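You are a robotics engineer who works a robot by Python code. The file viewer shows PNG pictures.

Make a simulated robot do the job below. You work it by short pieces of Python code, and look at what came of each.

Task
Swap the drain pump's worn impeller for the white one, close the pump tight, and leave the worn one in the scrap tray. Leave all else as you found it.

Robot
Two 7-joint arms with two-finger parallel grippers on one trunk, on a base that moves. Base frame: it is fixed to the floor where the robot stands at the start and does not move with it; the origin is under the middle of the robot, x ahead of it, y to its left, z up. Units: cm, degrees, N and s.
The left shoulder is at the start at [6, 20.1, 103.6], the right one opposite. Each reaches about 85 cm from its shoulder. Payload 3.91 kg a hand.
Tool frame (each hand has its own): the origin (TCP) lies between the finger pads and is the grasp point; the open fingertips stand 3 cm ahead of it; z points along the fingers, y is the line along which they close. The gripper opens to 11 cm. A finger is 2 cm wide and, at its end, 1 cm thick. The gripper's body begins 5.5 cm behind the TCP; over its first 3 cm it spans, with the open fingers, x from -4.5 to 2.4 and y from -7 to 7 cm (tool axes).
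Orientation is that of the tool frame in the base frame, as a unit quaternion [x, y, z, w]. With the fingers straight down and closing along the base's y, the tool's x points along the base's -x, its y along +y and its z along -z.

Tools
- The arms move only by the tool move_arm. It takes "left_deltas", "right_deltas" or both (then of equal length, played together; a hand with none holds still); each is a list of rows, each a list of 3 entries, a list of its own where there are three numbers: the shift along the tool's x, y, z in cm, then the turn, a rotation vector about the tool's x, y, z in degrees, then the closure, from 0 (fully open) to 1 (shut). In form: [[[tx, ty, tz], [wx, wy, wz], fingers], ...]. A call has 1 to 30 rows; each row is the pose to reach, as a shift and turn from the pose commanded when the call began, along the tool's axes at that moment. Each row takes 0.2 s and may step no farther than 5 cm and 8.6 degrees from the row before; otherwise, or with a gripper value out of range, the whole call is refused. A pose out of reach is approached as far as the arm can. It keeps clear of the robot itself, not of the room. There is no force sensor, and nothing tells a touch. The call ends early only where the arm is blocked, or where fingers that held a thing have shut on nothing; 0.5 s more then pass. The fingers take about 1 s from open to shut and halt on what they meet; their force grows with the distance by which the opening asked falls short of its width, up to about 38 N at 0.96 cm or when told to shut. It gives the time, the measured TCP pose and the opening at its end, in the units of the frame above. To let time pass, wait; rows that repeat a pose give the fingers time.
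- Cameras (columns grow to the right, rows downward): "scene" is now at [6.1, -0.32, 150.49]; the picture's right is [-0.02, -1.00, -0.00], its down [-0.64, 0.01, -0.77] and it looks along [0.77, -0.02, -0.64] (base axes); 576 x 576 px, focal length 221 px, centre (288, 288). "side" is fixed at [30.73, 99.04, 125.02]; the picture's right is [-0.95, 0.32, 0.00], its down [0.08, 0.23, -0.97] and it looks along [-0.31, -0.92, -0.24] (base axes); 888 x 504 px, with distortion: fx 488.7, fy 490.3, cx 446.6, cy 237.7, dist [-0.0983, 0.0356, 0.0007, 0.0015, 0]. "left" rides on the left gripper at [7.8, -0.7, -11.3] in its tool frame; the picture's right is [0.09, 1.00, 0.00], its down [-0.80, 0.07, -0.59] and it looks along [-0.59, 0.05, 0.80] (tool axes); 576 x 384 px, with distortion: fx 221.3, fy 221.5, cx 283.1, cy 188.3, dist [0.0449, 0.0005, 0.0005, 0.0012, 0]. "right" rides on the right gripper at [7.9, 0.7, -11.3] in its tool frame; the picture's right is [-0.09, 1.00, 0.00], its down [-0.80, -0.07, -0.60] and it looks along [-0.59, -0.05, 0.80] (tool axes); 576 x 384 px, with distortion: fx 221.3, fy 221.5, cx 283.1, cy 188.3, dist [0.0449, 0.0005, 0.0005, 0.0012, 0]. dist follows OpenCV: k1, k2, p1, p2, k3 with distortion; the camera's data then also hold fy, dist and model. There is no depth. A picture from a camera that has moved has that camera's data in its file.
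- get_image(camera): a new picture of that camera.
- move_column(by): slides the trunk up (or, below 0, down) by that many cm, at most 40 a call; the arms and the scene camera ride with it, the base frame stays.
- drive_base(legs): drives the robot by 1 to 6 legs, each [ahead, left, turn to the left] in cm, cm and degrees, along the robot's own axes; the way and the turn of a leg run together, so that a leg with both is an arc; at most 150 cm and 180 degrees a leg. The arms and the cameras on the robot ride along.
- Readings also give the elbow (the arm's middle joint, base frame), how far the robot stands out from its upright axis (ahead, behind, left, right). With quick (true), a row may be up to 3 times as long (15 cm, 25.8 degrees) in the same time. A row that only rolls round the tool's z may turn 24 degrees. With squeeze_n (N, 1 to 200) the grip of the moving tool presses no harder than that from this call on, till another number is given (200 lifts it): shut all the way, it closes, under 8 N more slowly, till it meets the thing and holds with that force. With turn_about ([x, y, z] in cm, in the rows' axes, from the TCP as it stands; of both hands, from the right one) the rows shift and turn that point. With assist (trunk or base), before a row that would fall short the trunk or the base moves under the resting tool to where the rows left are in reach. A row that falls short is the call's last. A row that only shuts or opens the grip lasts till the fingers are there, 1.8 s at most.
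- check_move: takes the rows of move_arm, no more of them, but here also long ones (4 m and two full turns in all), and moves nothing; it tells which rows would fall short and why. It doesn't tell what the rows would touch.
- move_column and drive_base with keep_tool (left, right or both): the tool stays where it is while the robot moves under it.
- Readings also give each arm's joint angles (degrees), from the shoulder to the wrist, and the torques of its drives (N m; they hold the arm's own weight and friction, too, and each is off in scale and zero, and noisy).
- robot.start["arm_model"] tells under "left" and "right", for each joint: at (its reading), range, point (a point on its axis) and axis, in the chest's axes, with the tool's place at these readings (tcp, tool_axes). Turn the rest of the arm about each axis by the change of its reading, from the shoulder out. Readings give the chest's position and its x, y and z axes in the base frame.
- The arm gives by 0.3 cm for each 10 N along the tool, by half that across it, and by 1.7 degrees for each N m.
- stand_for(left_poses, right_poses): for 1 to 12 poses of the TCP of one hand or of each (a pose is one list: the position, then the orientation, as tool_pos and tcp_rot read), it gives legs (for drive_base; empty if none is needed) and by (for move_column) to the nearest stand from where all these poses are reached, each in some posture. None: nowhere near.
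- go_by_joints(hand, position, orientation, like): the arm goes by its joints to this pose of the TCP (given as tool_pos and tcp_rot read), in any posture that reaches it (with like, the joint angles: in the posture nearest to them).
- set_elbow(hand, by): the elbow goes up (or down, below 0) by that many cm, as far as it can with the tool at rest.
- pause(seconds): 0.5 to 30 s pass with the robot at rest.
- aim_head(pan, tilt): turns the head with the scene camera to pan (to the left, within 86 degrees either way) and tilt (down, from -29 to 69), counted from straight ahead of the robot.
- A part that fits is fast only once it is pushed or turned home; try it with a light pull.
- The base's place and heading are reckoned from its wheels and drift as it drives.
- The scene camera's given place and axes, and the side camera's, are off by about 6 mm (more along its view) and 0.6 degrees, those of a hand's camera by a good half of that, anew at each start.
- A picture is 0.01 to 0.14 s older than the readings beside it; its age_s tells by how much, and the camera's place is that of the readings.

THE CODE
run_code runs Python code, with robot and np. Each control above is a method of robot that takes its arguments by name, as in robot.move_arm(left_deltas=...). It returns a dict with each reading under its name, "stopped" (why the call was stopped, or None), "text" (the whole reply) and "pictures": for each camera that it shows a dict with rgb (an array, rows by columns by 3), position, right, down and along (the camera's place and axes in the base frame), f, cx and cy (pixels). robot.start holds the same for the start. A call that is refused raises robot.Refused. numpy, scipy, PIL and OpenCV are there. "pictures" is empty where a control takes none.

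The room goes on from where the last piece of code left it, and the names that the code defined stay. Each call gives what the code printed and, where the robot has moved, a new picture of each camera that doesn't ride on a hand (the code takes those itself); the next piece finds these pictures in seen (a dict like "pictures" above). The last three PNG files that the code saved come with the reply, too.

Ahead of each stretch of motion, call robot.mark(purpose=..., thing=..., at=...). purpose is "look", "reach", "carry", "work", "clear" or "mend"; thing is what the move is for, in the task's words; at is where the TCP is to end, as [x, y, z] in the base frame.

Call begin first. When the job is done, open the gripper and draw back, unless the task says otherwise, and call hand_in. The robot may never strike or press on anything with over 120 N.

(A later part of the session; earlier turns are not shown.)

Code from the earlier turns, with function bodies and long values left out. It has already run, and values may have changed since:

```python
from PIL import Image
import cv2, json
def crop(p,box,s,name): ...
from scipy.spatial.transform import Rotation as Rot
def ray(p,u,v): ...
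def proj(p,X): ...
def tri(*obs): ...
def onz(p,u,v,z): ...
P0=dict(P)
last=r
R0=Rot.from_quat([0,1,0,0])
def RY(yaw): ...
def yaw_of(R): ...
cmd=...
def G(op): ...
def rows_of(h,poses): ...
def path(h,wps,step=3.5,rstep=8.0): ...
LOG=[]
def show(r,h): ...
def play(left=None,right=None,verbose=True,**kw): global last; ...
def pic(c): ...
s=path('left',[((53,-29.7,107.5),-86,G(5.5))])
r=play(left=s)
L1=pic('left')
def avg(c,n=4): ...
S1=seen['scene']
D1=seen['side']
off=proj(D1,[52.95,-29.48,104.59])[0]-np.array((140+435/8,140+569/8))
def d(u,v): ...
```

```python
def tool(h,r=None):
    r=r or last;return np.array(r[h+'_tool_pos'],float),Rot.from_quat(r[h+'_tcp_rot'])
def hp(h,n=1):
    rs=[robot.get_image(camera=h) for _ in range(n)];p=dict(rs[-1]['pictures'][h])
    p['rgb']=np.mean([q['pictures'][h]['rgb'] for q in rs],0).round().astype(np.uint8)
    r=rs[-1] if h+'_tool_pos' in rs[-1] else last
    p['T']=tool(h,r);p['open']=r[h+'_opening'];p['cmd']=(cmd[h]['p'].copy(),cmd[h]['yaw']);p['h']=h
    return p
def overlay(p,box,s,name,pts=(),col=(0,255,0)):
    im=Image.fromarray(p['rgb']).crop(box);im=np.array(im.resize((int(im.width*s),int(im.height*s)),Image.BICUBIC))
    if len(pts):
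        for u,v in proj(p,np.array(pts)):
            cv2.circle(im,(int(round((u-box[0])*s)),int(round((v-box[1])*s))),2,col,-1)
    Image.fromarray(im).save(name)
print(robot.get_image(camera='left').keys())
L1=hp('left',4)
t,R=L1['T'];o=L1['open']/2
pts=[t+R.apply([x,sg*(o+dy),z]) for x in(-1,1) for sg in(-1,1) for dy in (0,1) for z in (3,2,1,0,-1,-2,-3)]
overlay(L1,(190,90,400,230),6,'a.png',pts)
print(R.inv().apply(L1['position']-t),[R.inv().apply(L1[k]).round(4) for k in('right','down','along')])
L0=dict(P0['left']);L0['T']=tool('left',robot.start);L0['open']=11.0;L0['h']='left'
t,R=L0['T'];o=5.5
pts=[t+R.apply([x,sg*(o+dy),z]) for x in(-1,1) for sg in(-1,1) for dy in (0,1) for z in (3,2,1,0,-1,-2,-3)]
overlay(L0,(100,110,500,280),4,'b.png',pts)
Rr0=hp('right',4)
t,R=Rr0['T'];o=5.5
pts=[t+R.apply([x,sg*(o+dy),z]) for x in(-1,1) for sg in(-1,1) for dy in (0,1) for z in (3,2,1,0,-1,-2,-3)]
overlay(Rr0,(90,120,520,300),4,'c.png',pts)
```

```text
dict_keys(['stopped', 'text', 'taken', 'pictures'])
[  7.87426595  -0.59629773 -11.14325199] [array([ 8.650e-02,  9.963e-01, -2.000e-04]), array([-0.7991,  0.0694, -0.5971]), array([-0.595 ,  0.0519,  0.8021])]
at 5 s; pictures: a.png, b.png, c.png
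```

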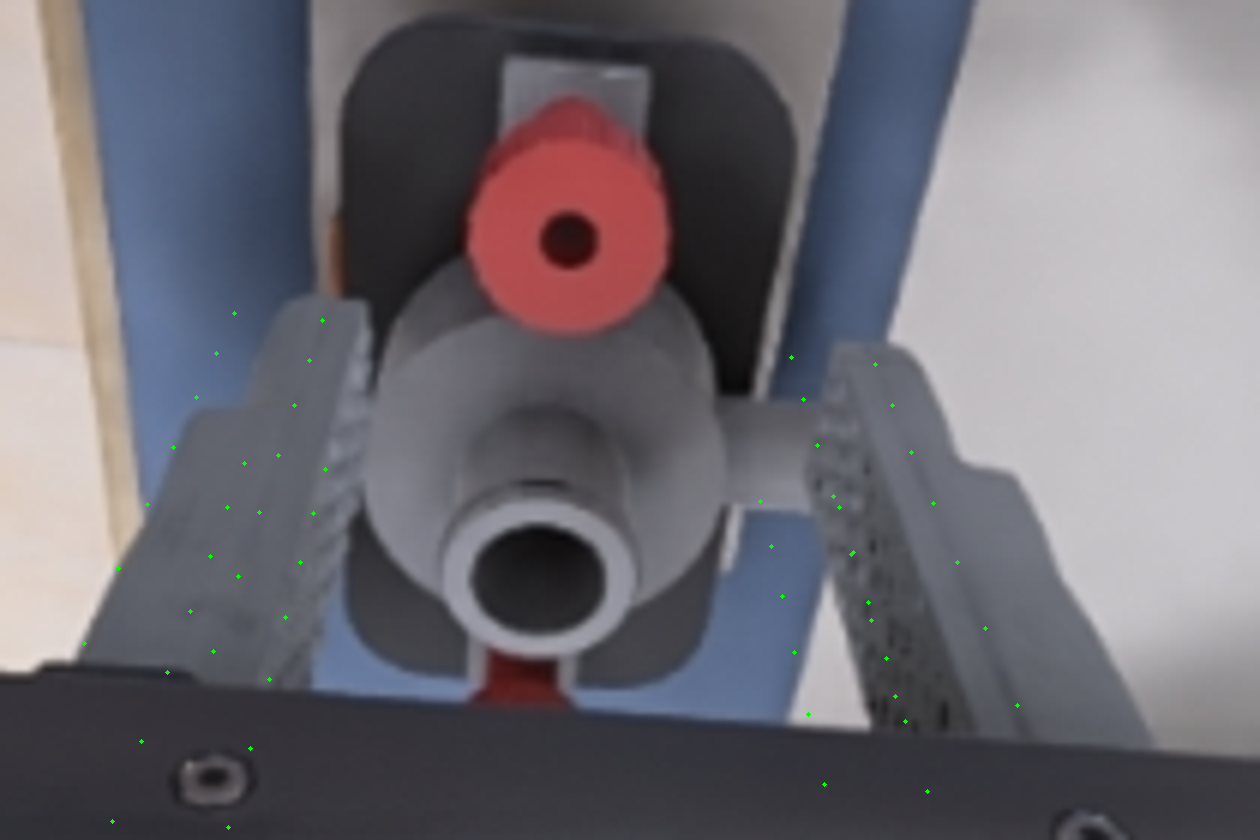

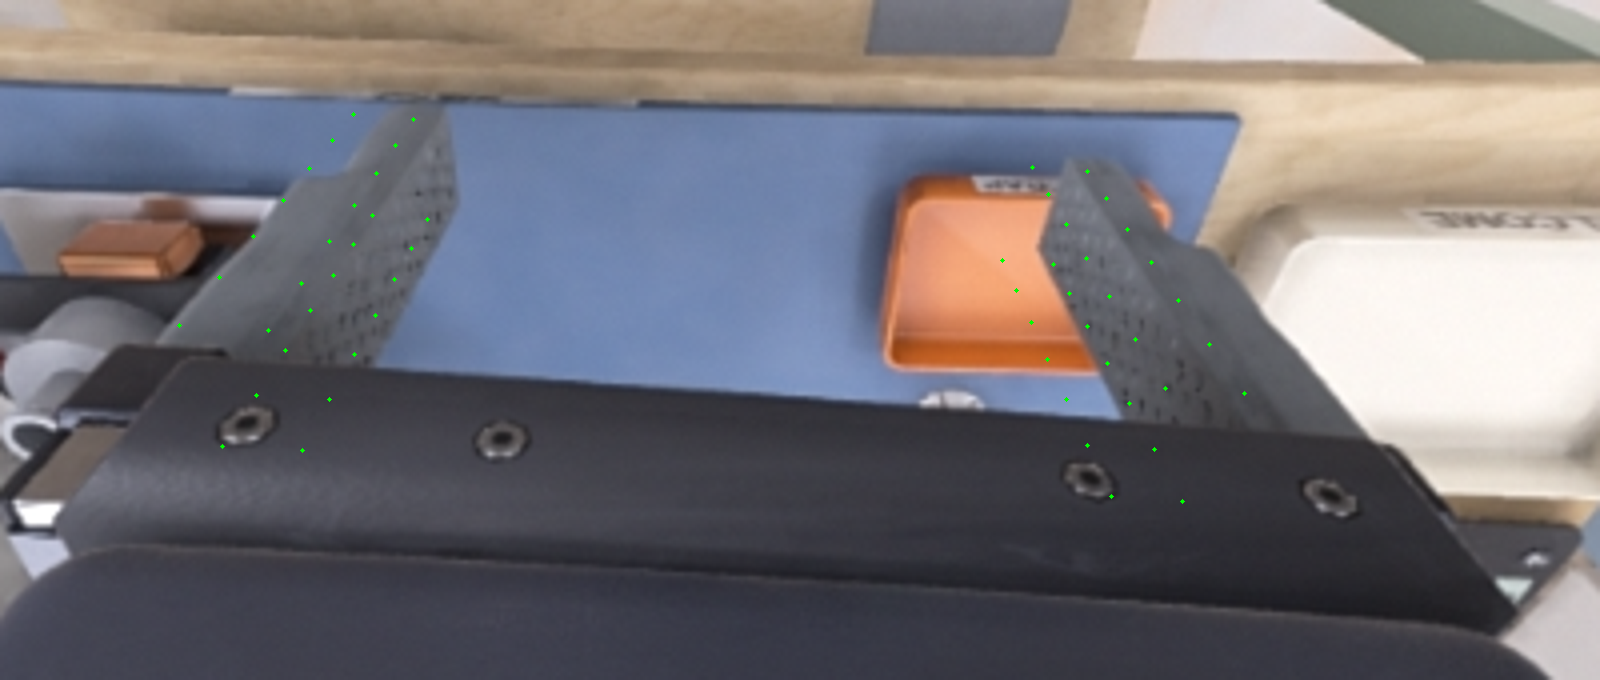

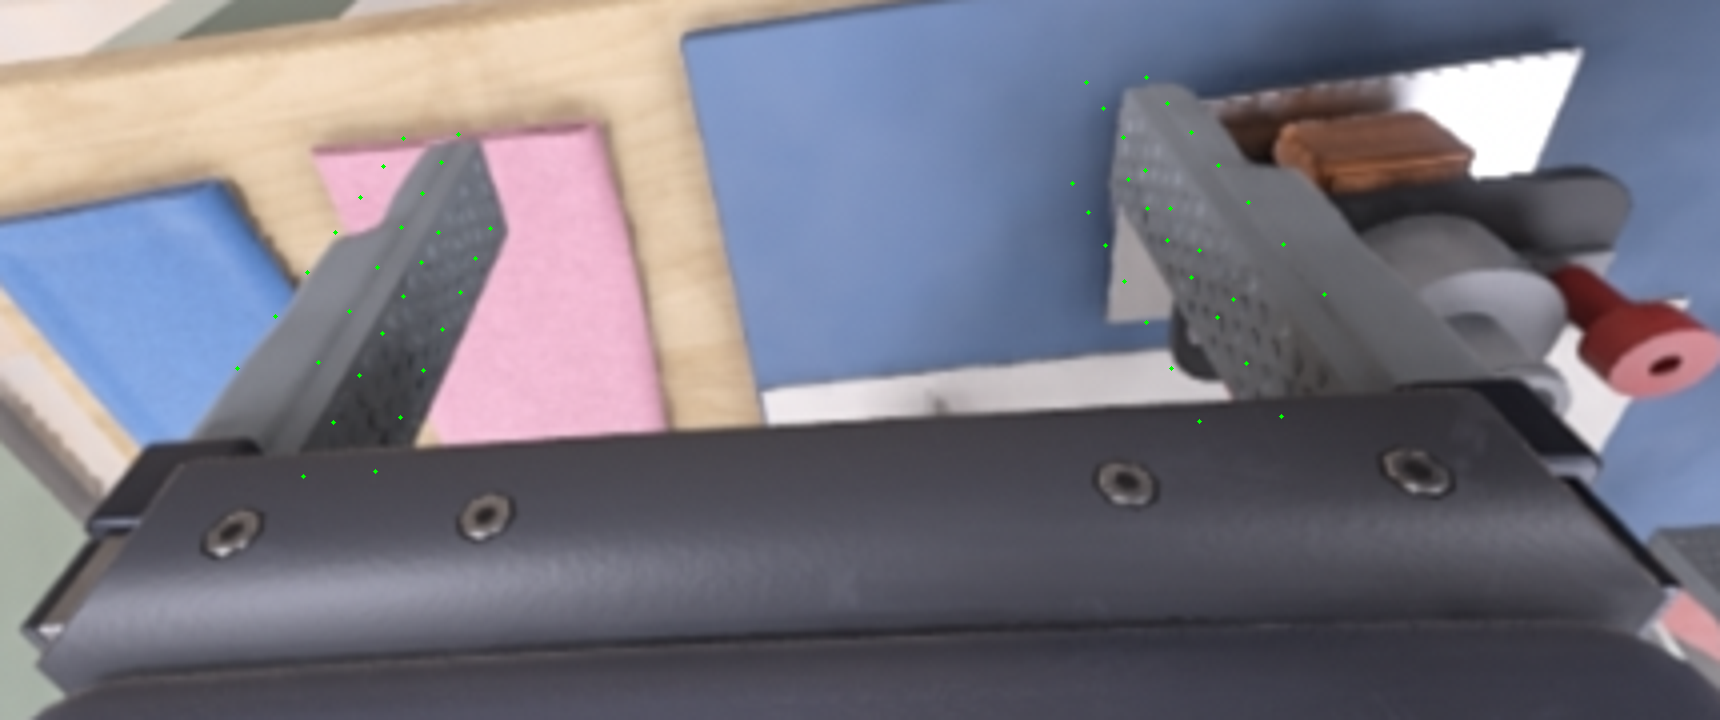

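```python
from scipy.optimize import least_squares
def axes(p): return np.stack([p['right'],p['down'],p['along']],1)
NOM={}
for h,p,pos in(('left',L1,[7.85,-0.68,-11.3]),('right',Rr0,[7.87,0.69,-11.3])):
    NOM[h]=(np.array(pos),p['T'][1].inv()*Rot.from_matrix(axes(p)))
R00=dict(P0['right']);R00['T']=tool('right',robot.start);R00['h']='right';R00['open']=11.
V={}  # views
def addview(n,p,cam,old=False): p['cam']=cam;p['old']=old;p['name']=n;V[n]=p
addview('L0',L0,'left',True);addview('R00',R00,'right',True);addview('S0',P0['scene'],'scene',True)
addview('L1',L1,'left');addview('R0',Rr0,'right');addview('S1',S1,'scene');addview('D',D1,'side')
OBS=[]
def ob(view,pt,u,v,org=(0,0),s=1,sig=0.5): OBS.append((view,pt,org[0]+u/s,org[1]+v/s,sig))
FIX=[] # view, tool point, u,v
def fing(view,pts,org,s,sig=0.7):
    o=V[view]['open']/2
    for X,(u,v) in zip([(1,-o,3),(-1,-o,3),(1,o,3),(-1,o,3)],pts): FIX.append((view,np.array(X),org[0]+u/s,org[1]+v/s,sig))
fing('L1',[(366,300),(368,449),(836,341),(806,484)],(190,90),6)
fing('L0',[(447,104),(459,206),(1066,157),(1038,248)],(100,110),4)
fing('R0',[(480,138),(508,230),(1124,89),(1110,188)],(90,120),4)
WORLD=[('D',np.array([52.95,-29.48,104.59]),140+435/8,140+569/8,0.5)]
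for pt,(u,v) in dict(nutL=(384,524),inlet=(349,919),pFL=(77,75),pBL=(730,138),eFL=(307,316),eBL=(478,330)).items(): ob('L1',pt,u,v,(230,55),7)
for pt,(u,v) in dict(nutL=(467,678),inlet=(473,608),pFL=(690,1020),pBL=(308,1060),eFL=(520,829),eBL=(436,833),pFR=(706,898)).items(): ob('D',pt,u,v,(140,140),8)
for pt,(u,v) in dict(nutL=(267,553),nutR=(728,526),inlet=(495,502),pFL=(146,1020),pFR=(795,976),pBL=(84,650)).items(): ob('S1',pt,u,v,(300,290),12)
for pt,(u,v) in dict(nutL=(402,350),nutR=(808,322),inlet=(608,298),pFL=(270,788),pFR=(852,752)).items(): ob('S0',pt,u,v,(345,285),12)
for pt,(u,v) in dict(nutR=(161,425),inlet=(215,437),pFR=(192,314),mFL=(820,277)).items(): ob('L0',pt,u,v,(0,0),2,0.8)
for pt,(u,v) in dict(pFL=(704,372),pFR=(528,390),imp=(1101,463),mFR=(338,358)).items(): ob('R00',pt,u,v,(0,0),2,0.8)
for pt,(u,v) in dict(nutL=(1665,365),pFL=(1583,47),mFR=(683,38)).items(): ob('R0',pt,u,v,(90,120),4,0.6)
for pt,(u,v) in dict(imp=(222,360),mFL=(62,592),mFR=(1095,520),sR=(1068,73)).items(): ob('S0',pt,u,v,(200,230),4,0.8)
for pt,(u,v) in dict(imp=(497,747),mFL=(988,845),mFR=(990,407),sR=(625,77)).items(): ob('D',pt,u,v,(0,140),4,0.8)
CAL={c:np.zeros(6) for c in('left','right','scene','side')};CAL['odo']=np.zeros(3)
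def fixed(p,cal=None,dv=None):
    cal=cal or CAL;c=p.get('cam') or p['h'];x=cal[c];q=dict(p)
    if c in NOM:
        t,R=p['T']
        if dv is not None: t=t+dv[:3];R=Rot.from_rotvec(dv[3:],degrees=True)*R
        pos=t+R.apply(NOM[c][0]+x[:3]);M=(R*Rot.from_rotvec(x[3:],degrees=True)*NOM[c][1]).as_matrix();q['T']=(t,R)
    else:
        pos=p['position']+x[:3];M=Rot.from_rotvec(x[3:],degrees=True).as_matrix()@axes(p)
        if dv is not None and c=='scene': pos=pos+dv[:3]*3
    if p.get('old'):
        o=cal['odo'];Z=Rot.from_euler('z',o[2],degrees=True).as_matrix();pos=Z@pos+[o[0],o[1],0];M=Z@M
    q.update(position=pos,right=M[:,0],down=M[:,1],along=M[:,2]);return q
PT={};DV={}
def BA(verbose=True):
    names=sorted({o[1] for o in OBS if sum(k[1]==o[1] for k in OBS)>1})
    for n in names:
        if n not in PT: PT[n]=tri(*[(fixed(V[o[0]]),o[2],o[3]) for o in OBS if o[1]==n])[0]
    cams=['left','right','scene','side'];vs=sorted({o[0] for o in OBS}|{f[0] for f in FIX})
    x0=np.concatenate([CAL[c] for c in cams]+[CAL['odo']]+[PT[n] for n in names]+[DV.get(v,np.zeros(6)) for v in vs])
    def unpack(x):
        cal={c:x[6*i:6*i+6] for i,c in enumerate(cams)};cal['odo']=x[24:27]
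        k=27+3*len(names)
        return cal,{n:x[27+3*i:30+3*i] for i,n in enumerate(names)},{v:x[k+6*i:k+6*i+6] for i,v in enumerate(vs)}
    def res(x,rep=False):
        cal,pt,dv=unpack(x);F={v:fixed(V[v],cal,dv[v]) for v in vs};out=[]
        for v,n,u,w,s in OBS:
            if n in pt:
                e=proj(F[v],pt[n])[0]-(u,w);out+=list(e/s)
                if rep and np.abs(e/s).max()>1.5: print('  res',v,n,e.round(2))
        for v,X,u,w,s in FIX:
            t,R=F[v]['T'];e=proj(F[v],t+R.apply(X))[0]-(u,w);out+=list(e/s)
            if rep and np.abs(e/s).max()>1.5: print('  fin',v,X,e.round(2))
        for v,X,u,w,s in WORLD:
            e=proj(F[v],X)[0]-(u,w);out+=list(e/s)
            if rep and np.abs(e/s).max()>1.5: print('  world',v,X,e.round(2))
        for c in cams:
            k=0.35 if c in NOM else 0.7;out+=list(cal[c]/k)
        out+=list(cal['odo']/[.3,.3,.3])
        for v in vs: out+=list(dv[v]/[.05,.05,.05,.12,.12,.12])
        return np.array(out)
    sol=least_squares(res,x0,loss='soft_l1',f_scale=2,max_nfev=15)
    cal,pt,dv=unpack(sol.x);CAL.update(cal);PT.update(pt);DV.update(dv)
    sd=np.sqrt(np.diag(np.linalg.inv(sol.jac.T@sol.jac)));_,ps,_=unpack(sd)
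    res(sol.x,verbose)
    if verbose:
        for c in CAL: print(c,CAL[c].round(2))
        for n in names: print(n,PT[n].round(2),ps[n].round(2))
BA()
```

```text
fin L1 [-1.     2.735  3.   ] [-1.1  -0.29]
  world D [ 52.95 -29.48 104.59] [ 0.28 -1.18]
left [-0.14 -0.31 -0.24  0.45  0.23  0.12]
right [-0.01 -0.31  0.49  0.47 -0.15  0.05]
scene [-0.2  -0.45 -0.48  0.08 -0.3   0.34]
side [-0.46 -0.48  0.14 -0.37 -0.39  0.1 ]
odo [ 0.05  0.03 -0.05]
eBL [ 53.63 -27.72  96.49] [0.08 0.09 0.19]
eFL [ 51.23 -27.94  96.35] [0.07 0.09 0.19]
imp [59.82 10.12 91.52] [0.19 0.22 0.23]
inlet [ 52.84 -34.02 102.22] [0.07 0.12 0.15]
mFL [39.17 19.93 88.69] [0.19 0.22 0.27]
mFR [ 44.07 -59.27  88.54] [0.16 0.15 0.27]
nutL [ 52.51 -28.99 100.91] [0.06 0.08 0.12]
nutR [ 53.49 -39.92 100.51] [0.36 0.3  0.39]
pBL [ 57.75 -25.71  90.26] [0.1  0.1  0.19]
pFL [ 46.95 -26.43  90.25] [0.08 0.09 0.15]
pFR [ 47.95 -42.18  90.11] [0.14 0.15 0.2 ]
sR [ 66.68 -57.83 115.41] [0.35 0.53 0.29]
at 5 s; pictures: none, as the robot has not moved
```

```python
robot.mark(purpose="reach",thing="left red nut of the pump",at=[52.5,-29.0,102.3])
r=play(left=path('left',[((52.55,-29.15,105.2),-150,G(4.2))]))
L2=hp('left',4);addview('L2',L2,'left')
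overlay(fixed(L2),(190,60,400,230),6,'a.png',[PT[n] for n in PT])
D2=avg('side');crop(D2,(120,130,250,280),8,'b.png')
```

```text
left t 7.2 pos [52.37, -28.87, 105.44] cmd [ 52.55 -29.15 105.2 ] ypr [-150.2    0.3    0.3] cmdyaw -150.0 open 4.16
   q [-27.5, 49.7, 30.5, 68.0, -35.0, 86.1, -89.9] tq [-3.77, -14.38, 3.81, -4.57, 0.13, 0.04, 0.1] stopped None
at 7 s; pictures: scene, side, a.png, b.png
```

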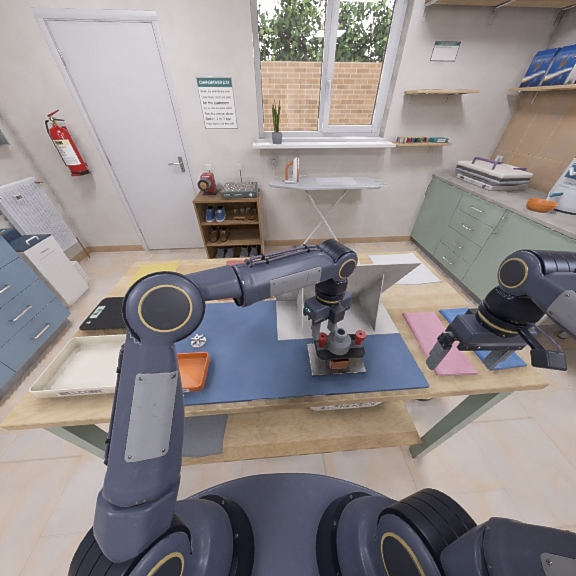

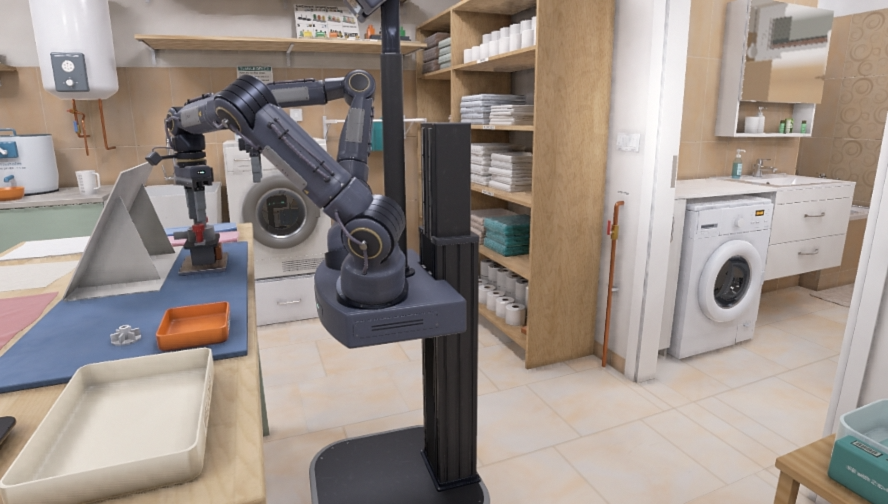

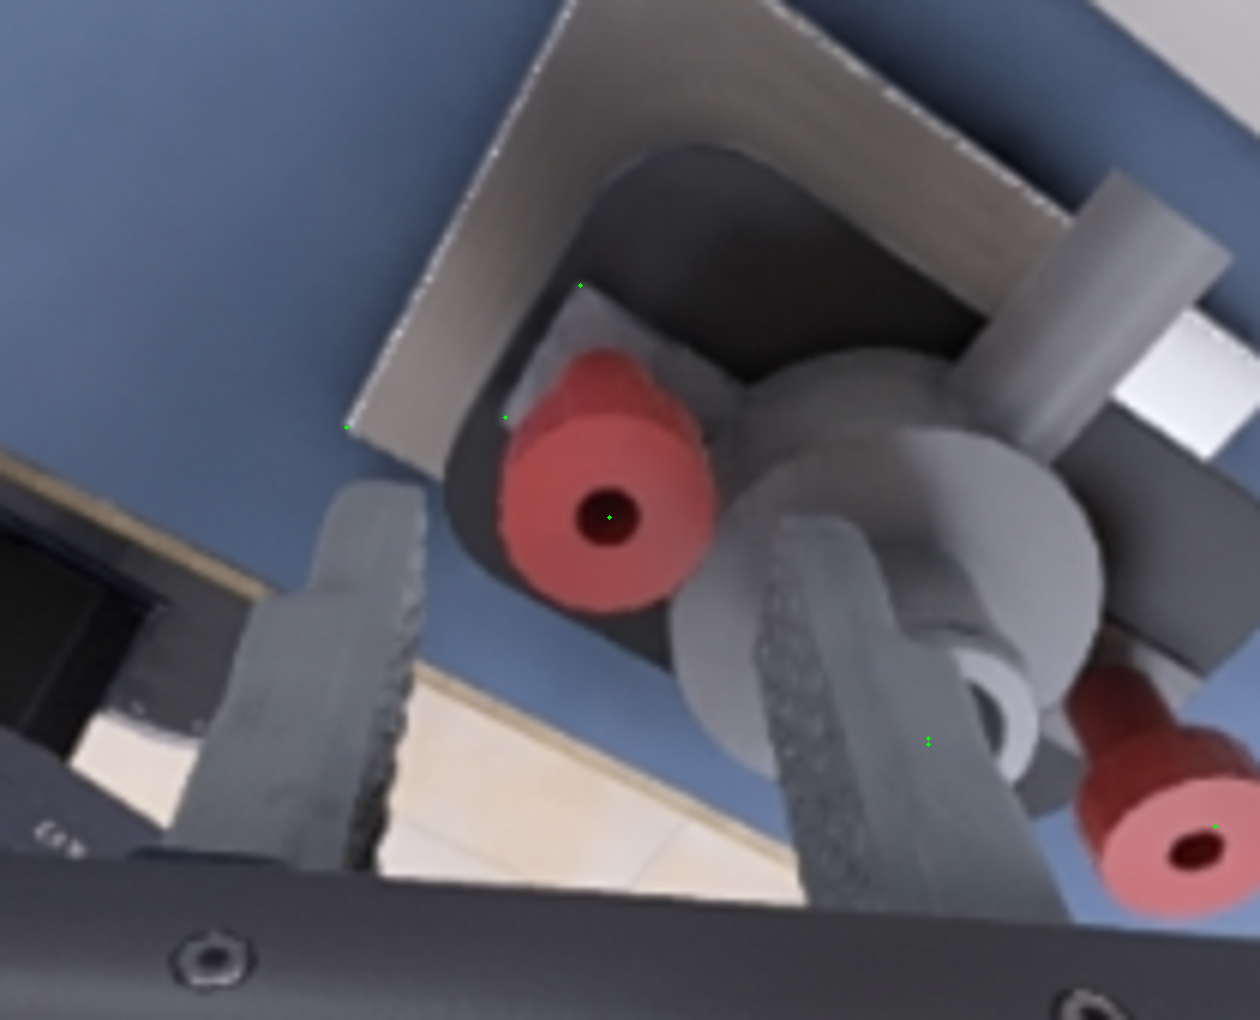

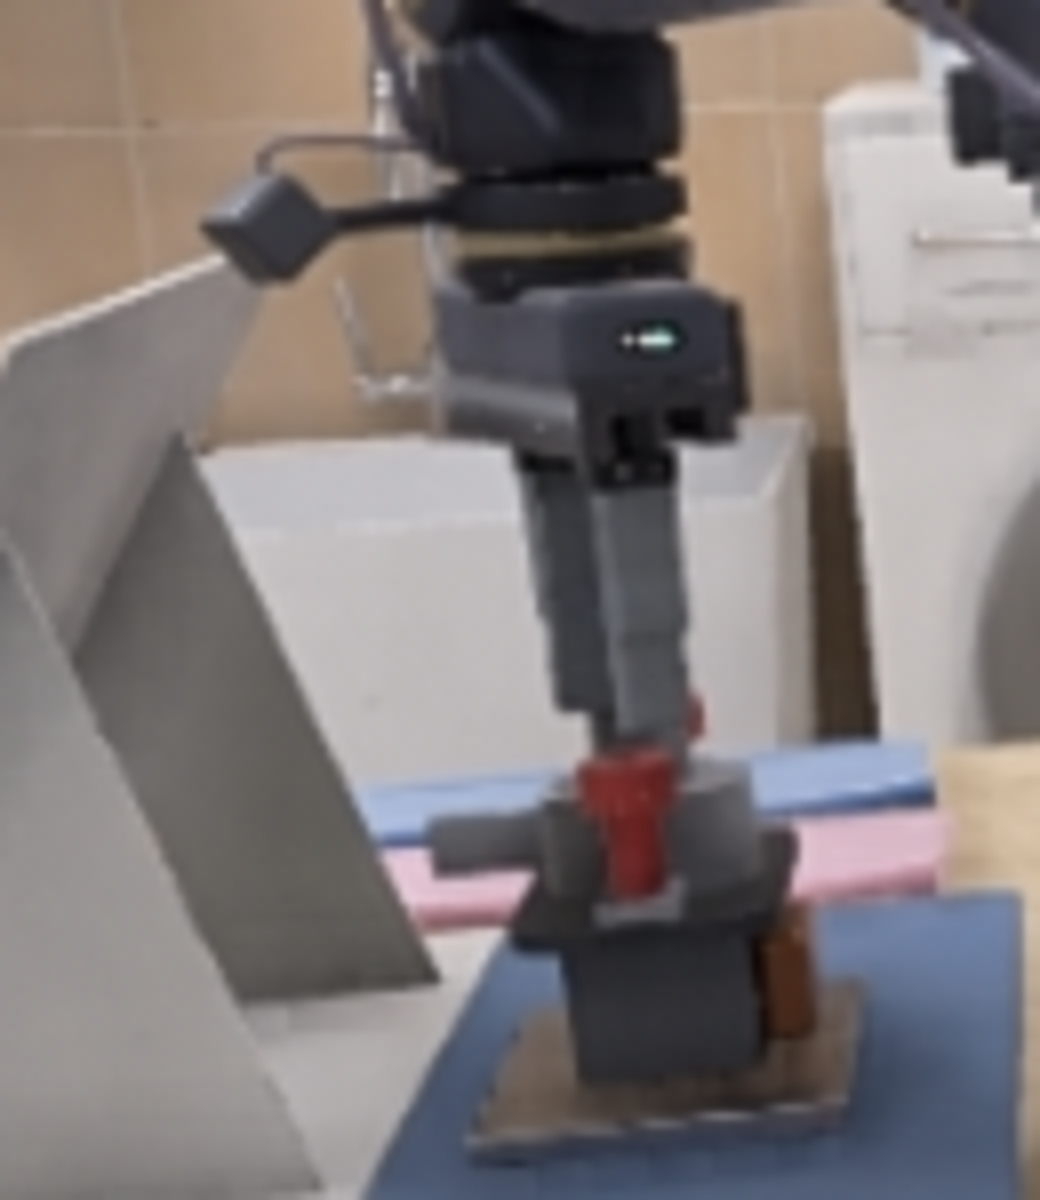

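```python
for pt,(u,v) in dict(nutL=(608,517),nutR=(1196,851),pFL=(346,429),eBL=(581,284),eFL=(502,419)).items(): ob('L2',pt,u,v,(190,60),6,0.4)
fing('L2',[(427,485),(424,634),(782,516),(756,660)],(190,60),6)
BA()
def FV(n): return fixed(V[n],CAL,DV.get(n))
def onplane(p,u,v,X0,n):
    o,r=ray(p,u,v);n=np.array(n,float);return (o+r*((np.array(X0)-o)@n)/(r@n)).round(2)
t,R=L2['T']
for uv in [(203,228),(270,280),(275,175),(337,228)]:
    X=onplane(FV('D'),120+uv[0]/8,130+uv[1]/8,t+R.apply([0,-0.7,0]),R.apply([0,1,0]));print(X,R.inv().apply(X-t).round(1))
print('stand L',onz(FV('D'),483/4,140+130/4,PT['sR'][2]))
def circ(pts):
    pts=np.array(pts)[:,:2];A=np.c_[2*pts,np.ones(len(pts))];s=np.linalg.lstsq(A,(pts**2).sum(1),rcond=None)[0]
    r=np.sqrt(s[2]+s[0]**2+s[1]**2);return s[:2].round(2),round(r,2),round(float(np.std(np.linalg.norm(pts-s[:2],axis=1))),3)
for z in(98.5,99,99.5,100):
    print(z,circ([onz(FV('L2'),190+u/6,60+v/6,z) for u,v in[(671,620),(715,735),(900,427),(1000,444),(1103,580),(760,475)]]),
      circ([onz(FV('L1'),230+u/7,55+v/7,z) for u,v in[(146,800),(200,665),(280,620),(500,655),(567,800),(510,920),(200,915)]]))
print('nut',circ([onz(FV('L2'),190+u/6,60+v/6,PT['nutL'][2]) for u,v in[(499,510),(608,412),(719,515),(606,613)]]))
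for v in (678,724,818,830,845): print(v,onplane(FV('D'),140+475/8,140+v/8,PT['nutL'],[0,1,0]))
```

```text
res L0 inlet [1.56 0.34]
  world D [ 52.95 -29.48 104.59] [ 0.25 -1.15]
left [-0.16 -0.3  -0.22  0.55  0.27  0.13]
right [-0.01 -0.32  0.48  0.47 -0.13  0.04]
scene [-0.17 -0.39 -0.54  0.01 -0.28  0.34]
side [-0.41 -0.5   0.12 -0.4  -0.3   0.08]
odo [ 0.06  0.06 -0.07]
eBL [ 53.63 -27.72  96.45] [0.05 0.06 0.15]
eFL [ 51.2  -27.9   96.42] [0.06 0.06 0.15]
imp [59.8  10.11 91.51] [0.18 0.21 0.22]
inlet [ 52.82 -34.   102.23] [0.06 0.11 0.14]
mFL [39.16 19.86 88.67] [0.18 0.2  0.26]
mFR [ 44.04 -59.26  88.58] [0.15 0.14 0.26]
nutL [ 52.49 -28.97 100.91] [0.05 0.05 0.1 ]
nutR [ 53.12 -39.65 100.91] [0.07 0.12 0.13]
pBL [ 57.71 -25.7   90.26] [0.08 0.08 0.18]
pFL [ 46.91 -26.42  90.28] [0.06 0.06 0.13]
pFR [ 47.9  -42.17  90.16] [0.13 0.14 0.18]
sR [ 66.69 -57.84 115.41] [0.34 0.53 0.28]
[ 60.91 -23.27 117.88] [ 10.2  -0.7 -12.5]
[ 59.53 -24.05 116.3 ] [  8.6  -0.7 -10.9]
[ 59.11 -24.31 119.2 ] [  8.1  -0.7 -13.8]
[ 57.82 -25.04 117.6 ] [  6.6  -0.7 -12.2]
stand L [ 65.11 -19.08 115.41]
98.5 (array([ 52.54, -34.34]), np.float64(3.31), 0.033) (array([ 52.91, -34.46]), np.float64(3.3), 0.02)
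99 (array([ 52.7 , -34.07]), np.float64(3.22), 0.031) (array([ 52.88, -34.15]), np.float64(3.22), 0.022)
99.5 (array([ 52.87, -33.8 ]), np.float64(3.13), 0.03) (array([ 52.84, -33.85]), np.float64(3.14), 0.022)
100 (array([ 53.03, -33.52]), np.float64(3.04), 0.029) (array([ 52.81, -33.55]), np.float64(3.06), 0.021)
nut (array([ 52.5 , -28.98]), np.float64(1.44), 0.005)
678 [ 52.18 -28.97 100.95]
724 [ 52.35 -28.97  99.52]
818 [ 52.69 -28.97  96.58]
830 [ 52.74 -28.97  96.21]
845 [ 52.79 -28.97  95.74]
at 7 s; pictures: none, as the robot has not moved
```

```python
t,R=FV('L2')['T']
for uv in [(270,597),(310,592),(345,484),(427,485),(412,600)]:
    X=onplane(FV('L2'),190+uv[0]/6,60+uv[1]/6,t+R.apply([1,0,0]),R.apply([1,0,0]));print(R.inv().apply(X-t).round(2))
print('inlet r',circ([onz(FV('L1'),230+u/7,55+v/7,102.2) for u,v in[(232,912),(467,920),(349,1013),(349,820)]]))
def bias(h): return np.array(last[h+'_tool_pos'])-cmd[h]['p']
NL=np.array([52.49,-28.97,102.7])
robot.mark(purpose="reach",thing="left red nut of the pump",at=list(NL))
b=bias('left')
r=play(left=path('left',[(NL-b+[0,0,1.8],None,G(3.7),0.4),(NL-b,None,None,0.9)]))
L3=hp('left',4);addview('L3',L3,'left')
overlay(fixed(L3),(190,60,400,230),6,'a.png',[PT[n] for n in PT])
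D2=avg('side');crop(D2,(120,130,250,280),8,'b.png')
```

```text
[ 1.   -3.4   0.13]
[ 1.   -3.03  0.29]
[ 0.99 -3.03  2.87]
[ 1.   -2.1   3.04]
[ 1.   -2.01  0.29]
inlet r (array([ 52.83, -34.01]), np.float64(1.59), 0.006)
left t 8.6 pos [52.61, -29.02, 102.55] cmd [ 52.67 -29.25 102.46] ypr [-150.1   -0.2    0.3] cmdyaw -150.0 open 3.86
   q [-26.9, 51.1, 29.7, 70.8, -36.2, 81.9, -88.9] tq [-3.75, -14.73, 3.81, -4.37, 0.06, -0.02, 0.07] stopped None
at 9 s; pictures: scene, side, a.png, b.png
```

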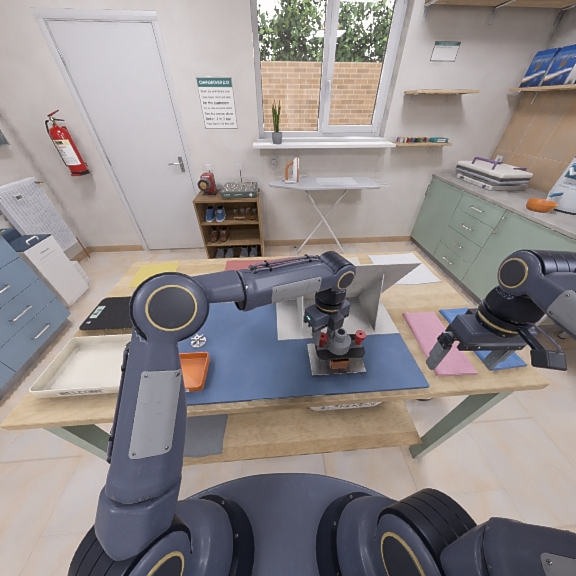

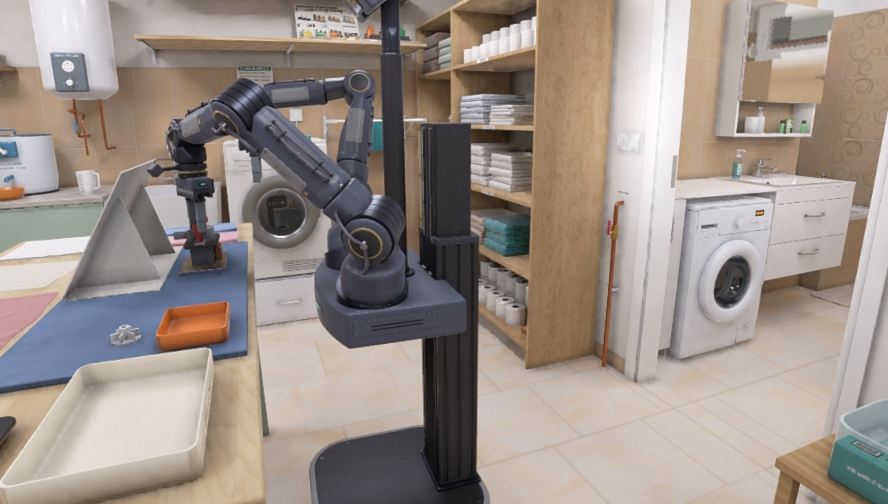

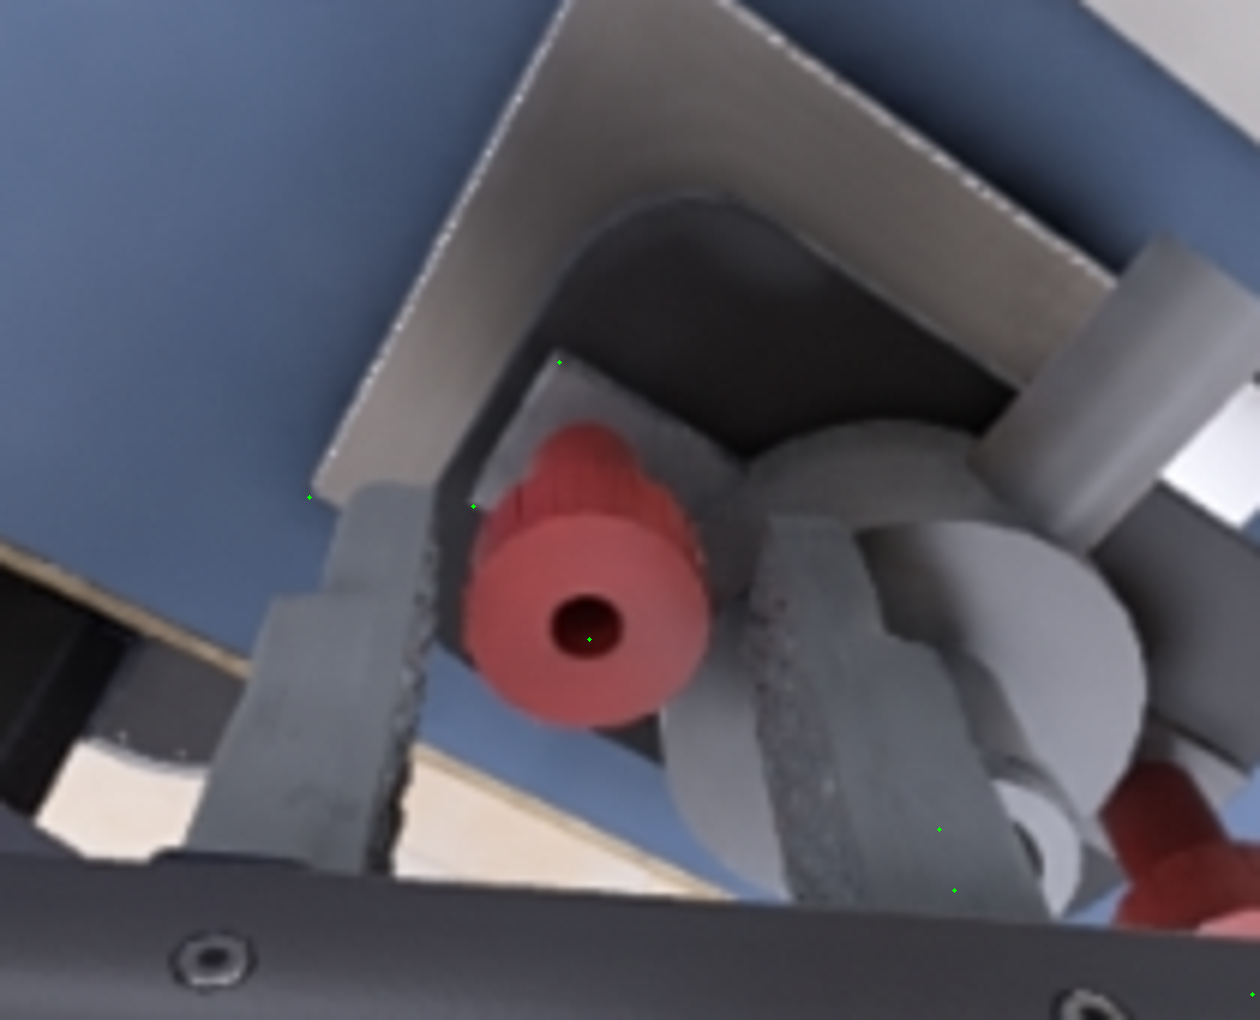

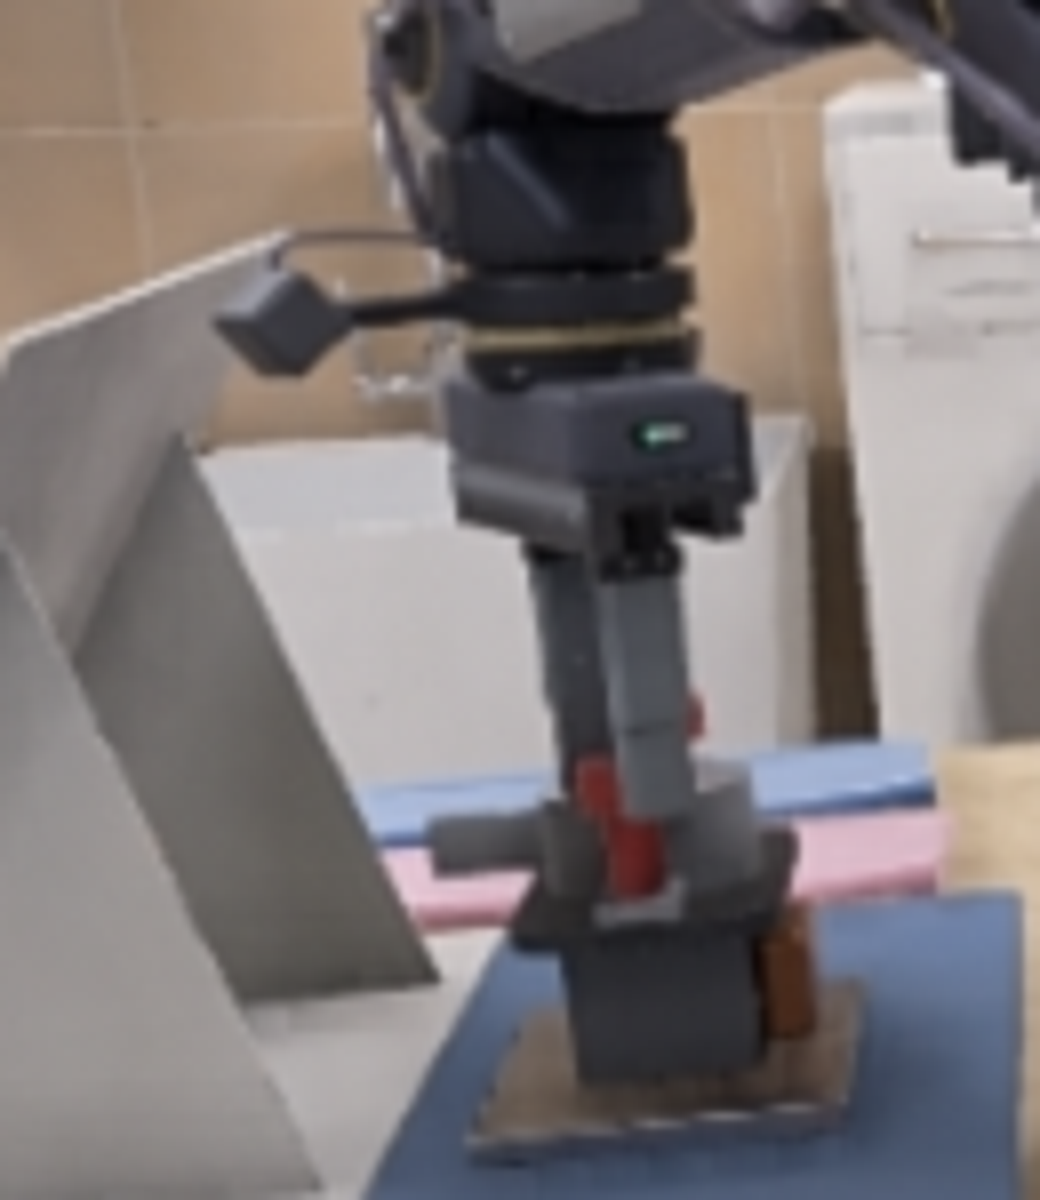

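```python
def intool(p,u,v,z):
    q=fixed(p);t,R=q['T'];o,r=ray(q,u,v);o=R.inv().apply(o-t);r=R.inv().apply(r);return o+r*(z-o[2])/r[2]
for z in (1.5,1.7,1.9): print(z,circ([intool(L3,190+u/6,60+v/6,z) for u,v in[(464,622),(587,514),(711,622),(585,730)]]))
def grip(h,g,**kw): return play(**{h:[(cmd[h]['p'].copy(),cmd[h]['yaw'],g)]},**kw)
def roll(h,yaw,rstep=22,**kw): return play(**{h:path(h,[(None,yaw,None)],rstep=rstep)},**kw)
robot.mark(purpose="work",thing="left red nut of the pump",at=list(NL))
grip('left',1.0)
L4=hp('left',2)
roll('left',-86,16)
L5=hp('left',2)
def strip(ps,box,s,name):
    ims=[Image.fromarray(p['rgb']).crop(box) for p in ps];ims=[np.array(i.resize((int(i.width*s),int(i.height*s)),Image.BICUBIC)) for i in ims]
    Image.fromarray(np.hstack(ims)).save(name)
strip([L4,L5],(220,90,360,220),6,'a.png')
```

```text
1.5 (array([ 0.14, -0.13]), np.float64(1.39), 0.003)
1.7 (array([ 0.02, -0.12]), np.float64(1.41), 0.003)
1.9 (array([-0.1 , -0.11]), np.float64(1.44), 0.003)
left t 9.6 pos [52.49, -29.1, 102.54] cmd [ 52.67 -29.25 102.46] ypr [-1.5e+02  0.0e+00  1.0e-01] cmdyaw -150.0 open 2.66
   q [-26.6, 51.0, 29.8, 71.0, -36.0, 81.7, -89.0] tq [-4.61, -14.37, 4.53, -5.26, 0.28, -0.43, 0.05] stopped None
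left t 10.9 pos [52.52, -29.11, 102.56] cmd [ 52.67 -29.25 102.46] ypr [-85.5   0.   -0. ] cmdyaw -86.0 open 2.66
   q [-33.7, 48.5, 16.3, 71.1, -26.4, 78.3, -30.2] tq [-4.68, -13.46, 3.05, -3.92, 0.64, 0.32, 0.11] stopped None
at 11 s; pictures: scene, side, a.png
```

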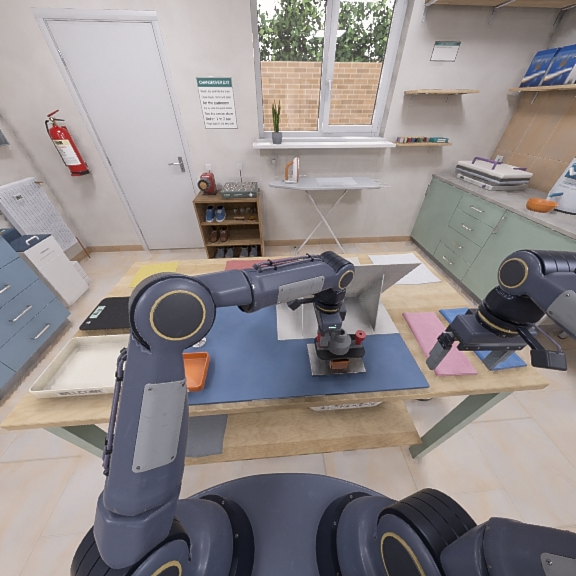

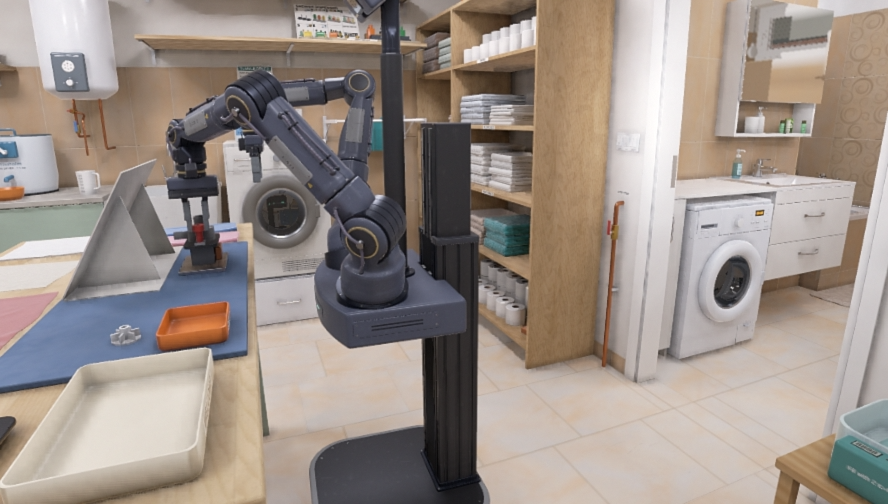

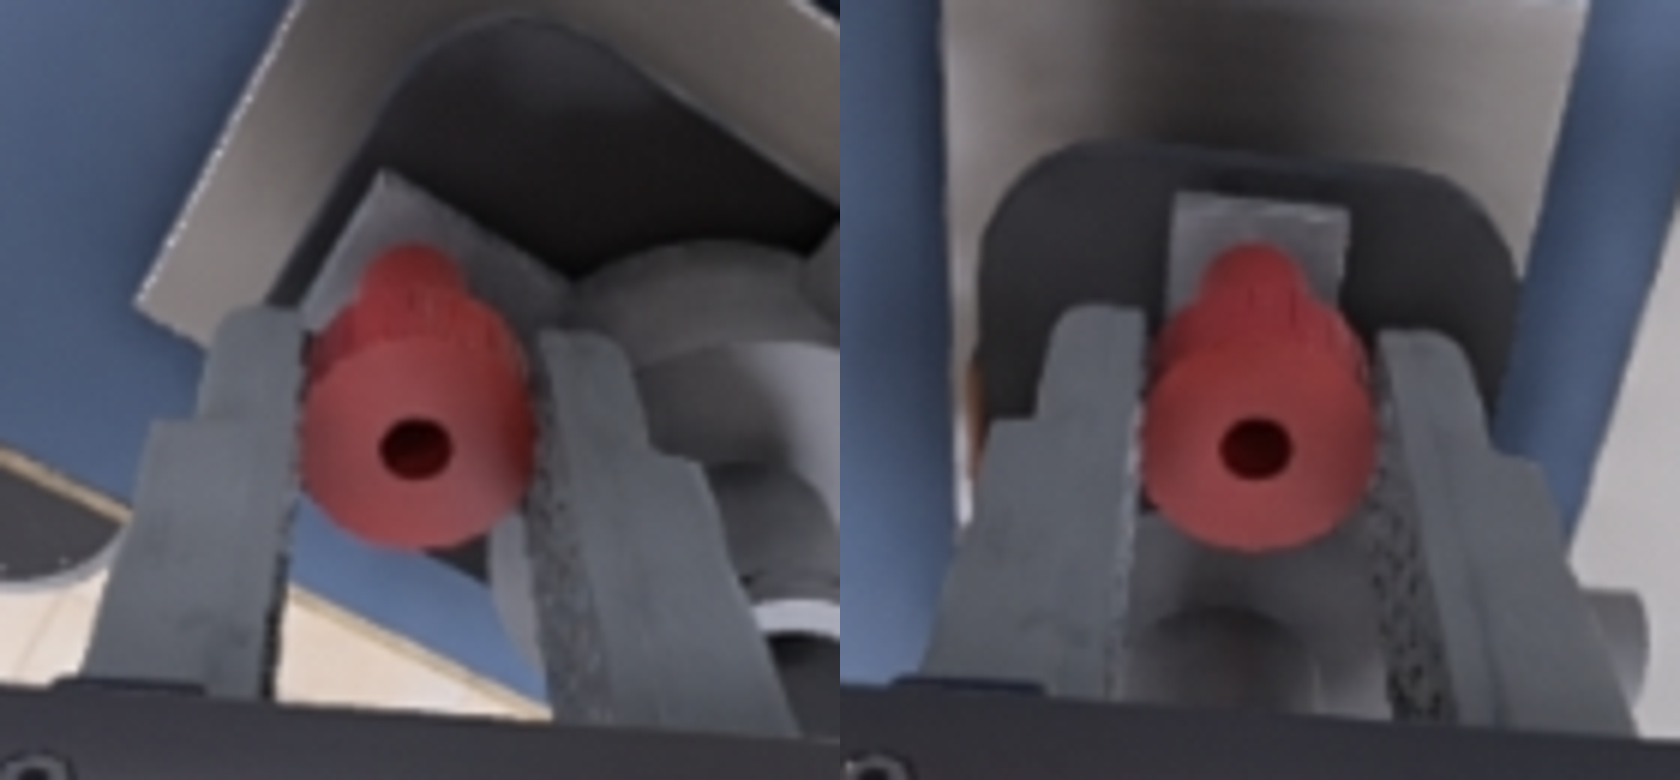

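```python
AM=robot.start['arm_model']
def fk(h,q):
    m=AM[h];Rc=Rot.identity();tc=np.zeros(3);pts=[];axs=[]
    for i in range(7):
        p=Rc.apply(m['point'][i])+tc;a=Rc.apply(m['axis'][i]);pts.append(p);axs.append(a)
        dR=Rot.from_rotvec(a/np.linalg.norm(a)*np.radians(q[i]-m['at'][i]))
        Rc=dR*Rc;tc=dR.apply(tc-p)+p
    tcp=Rc.apply(m['tcp'])+tc
    J=np.array([np.r_[np.cross(a,(tcp-p)/100),a] for p,a in zip(pts,axs)]).T
    return tcp,J,np.array(pts),np.array(axs)
def dwrench(h,r1,r0):
    _,J,_,_=fk(h,r1[h+'_joint angles']);dt=np.array(r1[h+'_joint torques'])-r0[h+'_joint torques']
    W=np.diag(1/np.array([.4,.5,.3,.3,.1,.1,.05]))
    return np.linalg.lstsq(W@J.T,W@dt,rcond=None)[0].round(2)  # what the hand exerts
def stroke(h,p,yaw,rstep=22,g=None,**kw):
    c=cmd[h];sg=np.sign(yaw-c['yaw']);y1=c['yaw']+8*sg;g=c['g'] if g is None else g
    n=int(np.ceil(abs(yaw-y1)/rstep));p=np.array(p,float)
    return play(**{h:[(p,y1,g)]+[(p,y1+(yaw-y1)*i/n,g) for i in range(1,n+1)]},**kw)
rfree=LOG[2]
r=stroke('left',[52.55,-29.18,102.7],110)
print(dwrench('left',r,rfree))
L6=hp('left',2);addview('L6',L6,'left')
strip([L5,L6],(220,90,360,220),6,'a.png')
D3=avg('side');strip([D2,D3],(175,200,230,260),12,'b.png')
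```

```text
left t 13.2 pos [52.64, -28.89, 102.67] cmd [ 52.55 -29.18 102.7 ] ypr [ 1.1e+02 -1.0e-01 -1.0e-01] cmdyaw 110.0 open 2.66
   q [-57.5, 49.7, -26.5, 71.5, 4.2, 74.4, 145.8] tq [-4.62, -15.23, -0.23, -4.83, 0.34, 1.33, 0.09] stopped None
[3.12 2.71 6.05 0.21 1.75 0.05]
at 13 s; pictures: scene, side, a.png, b.png
```

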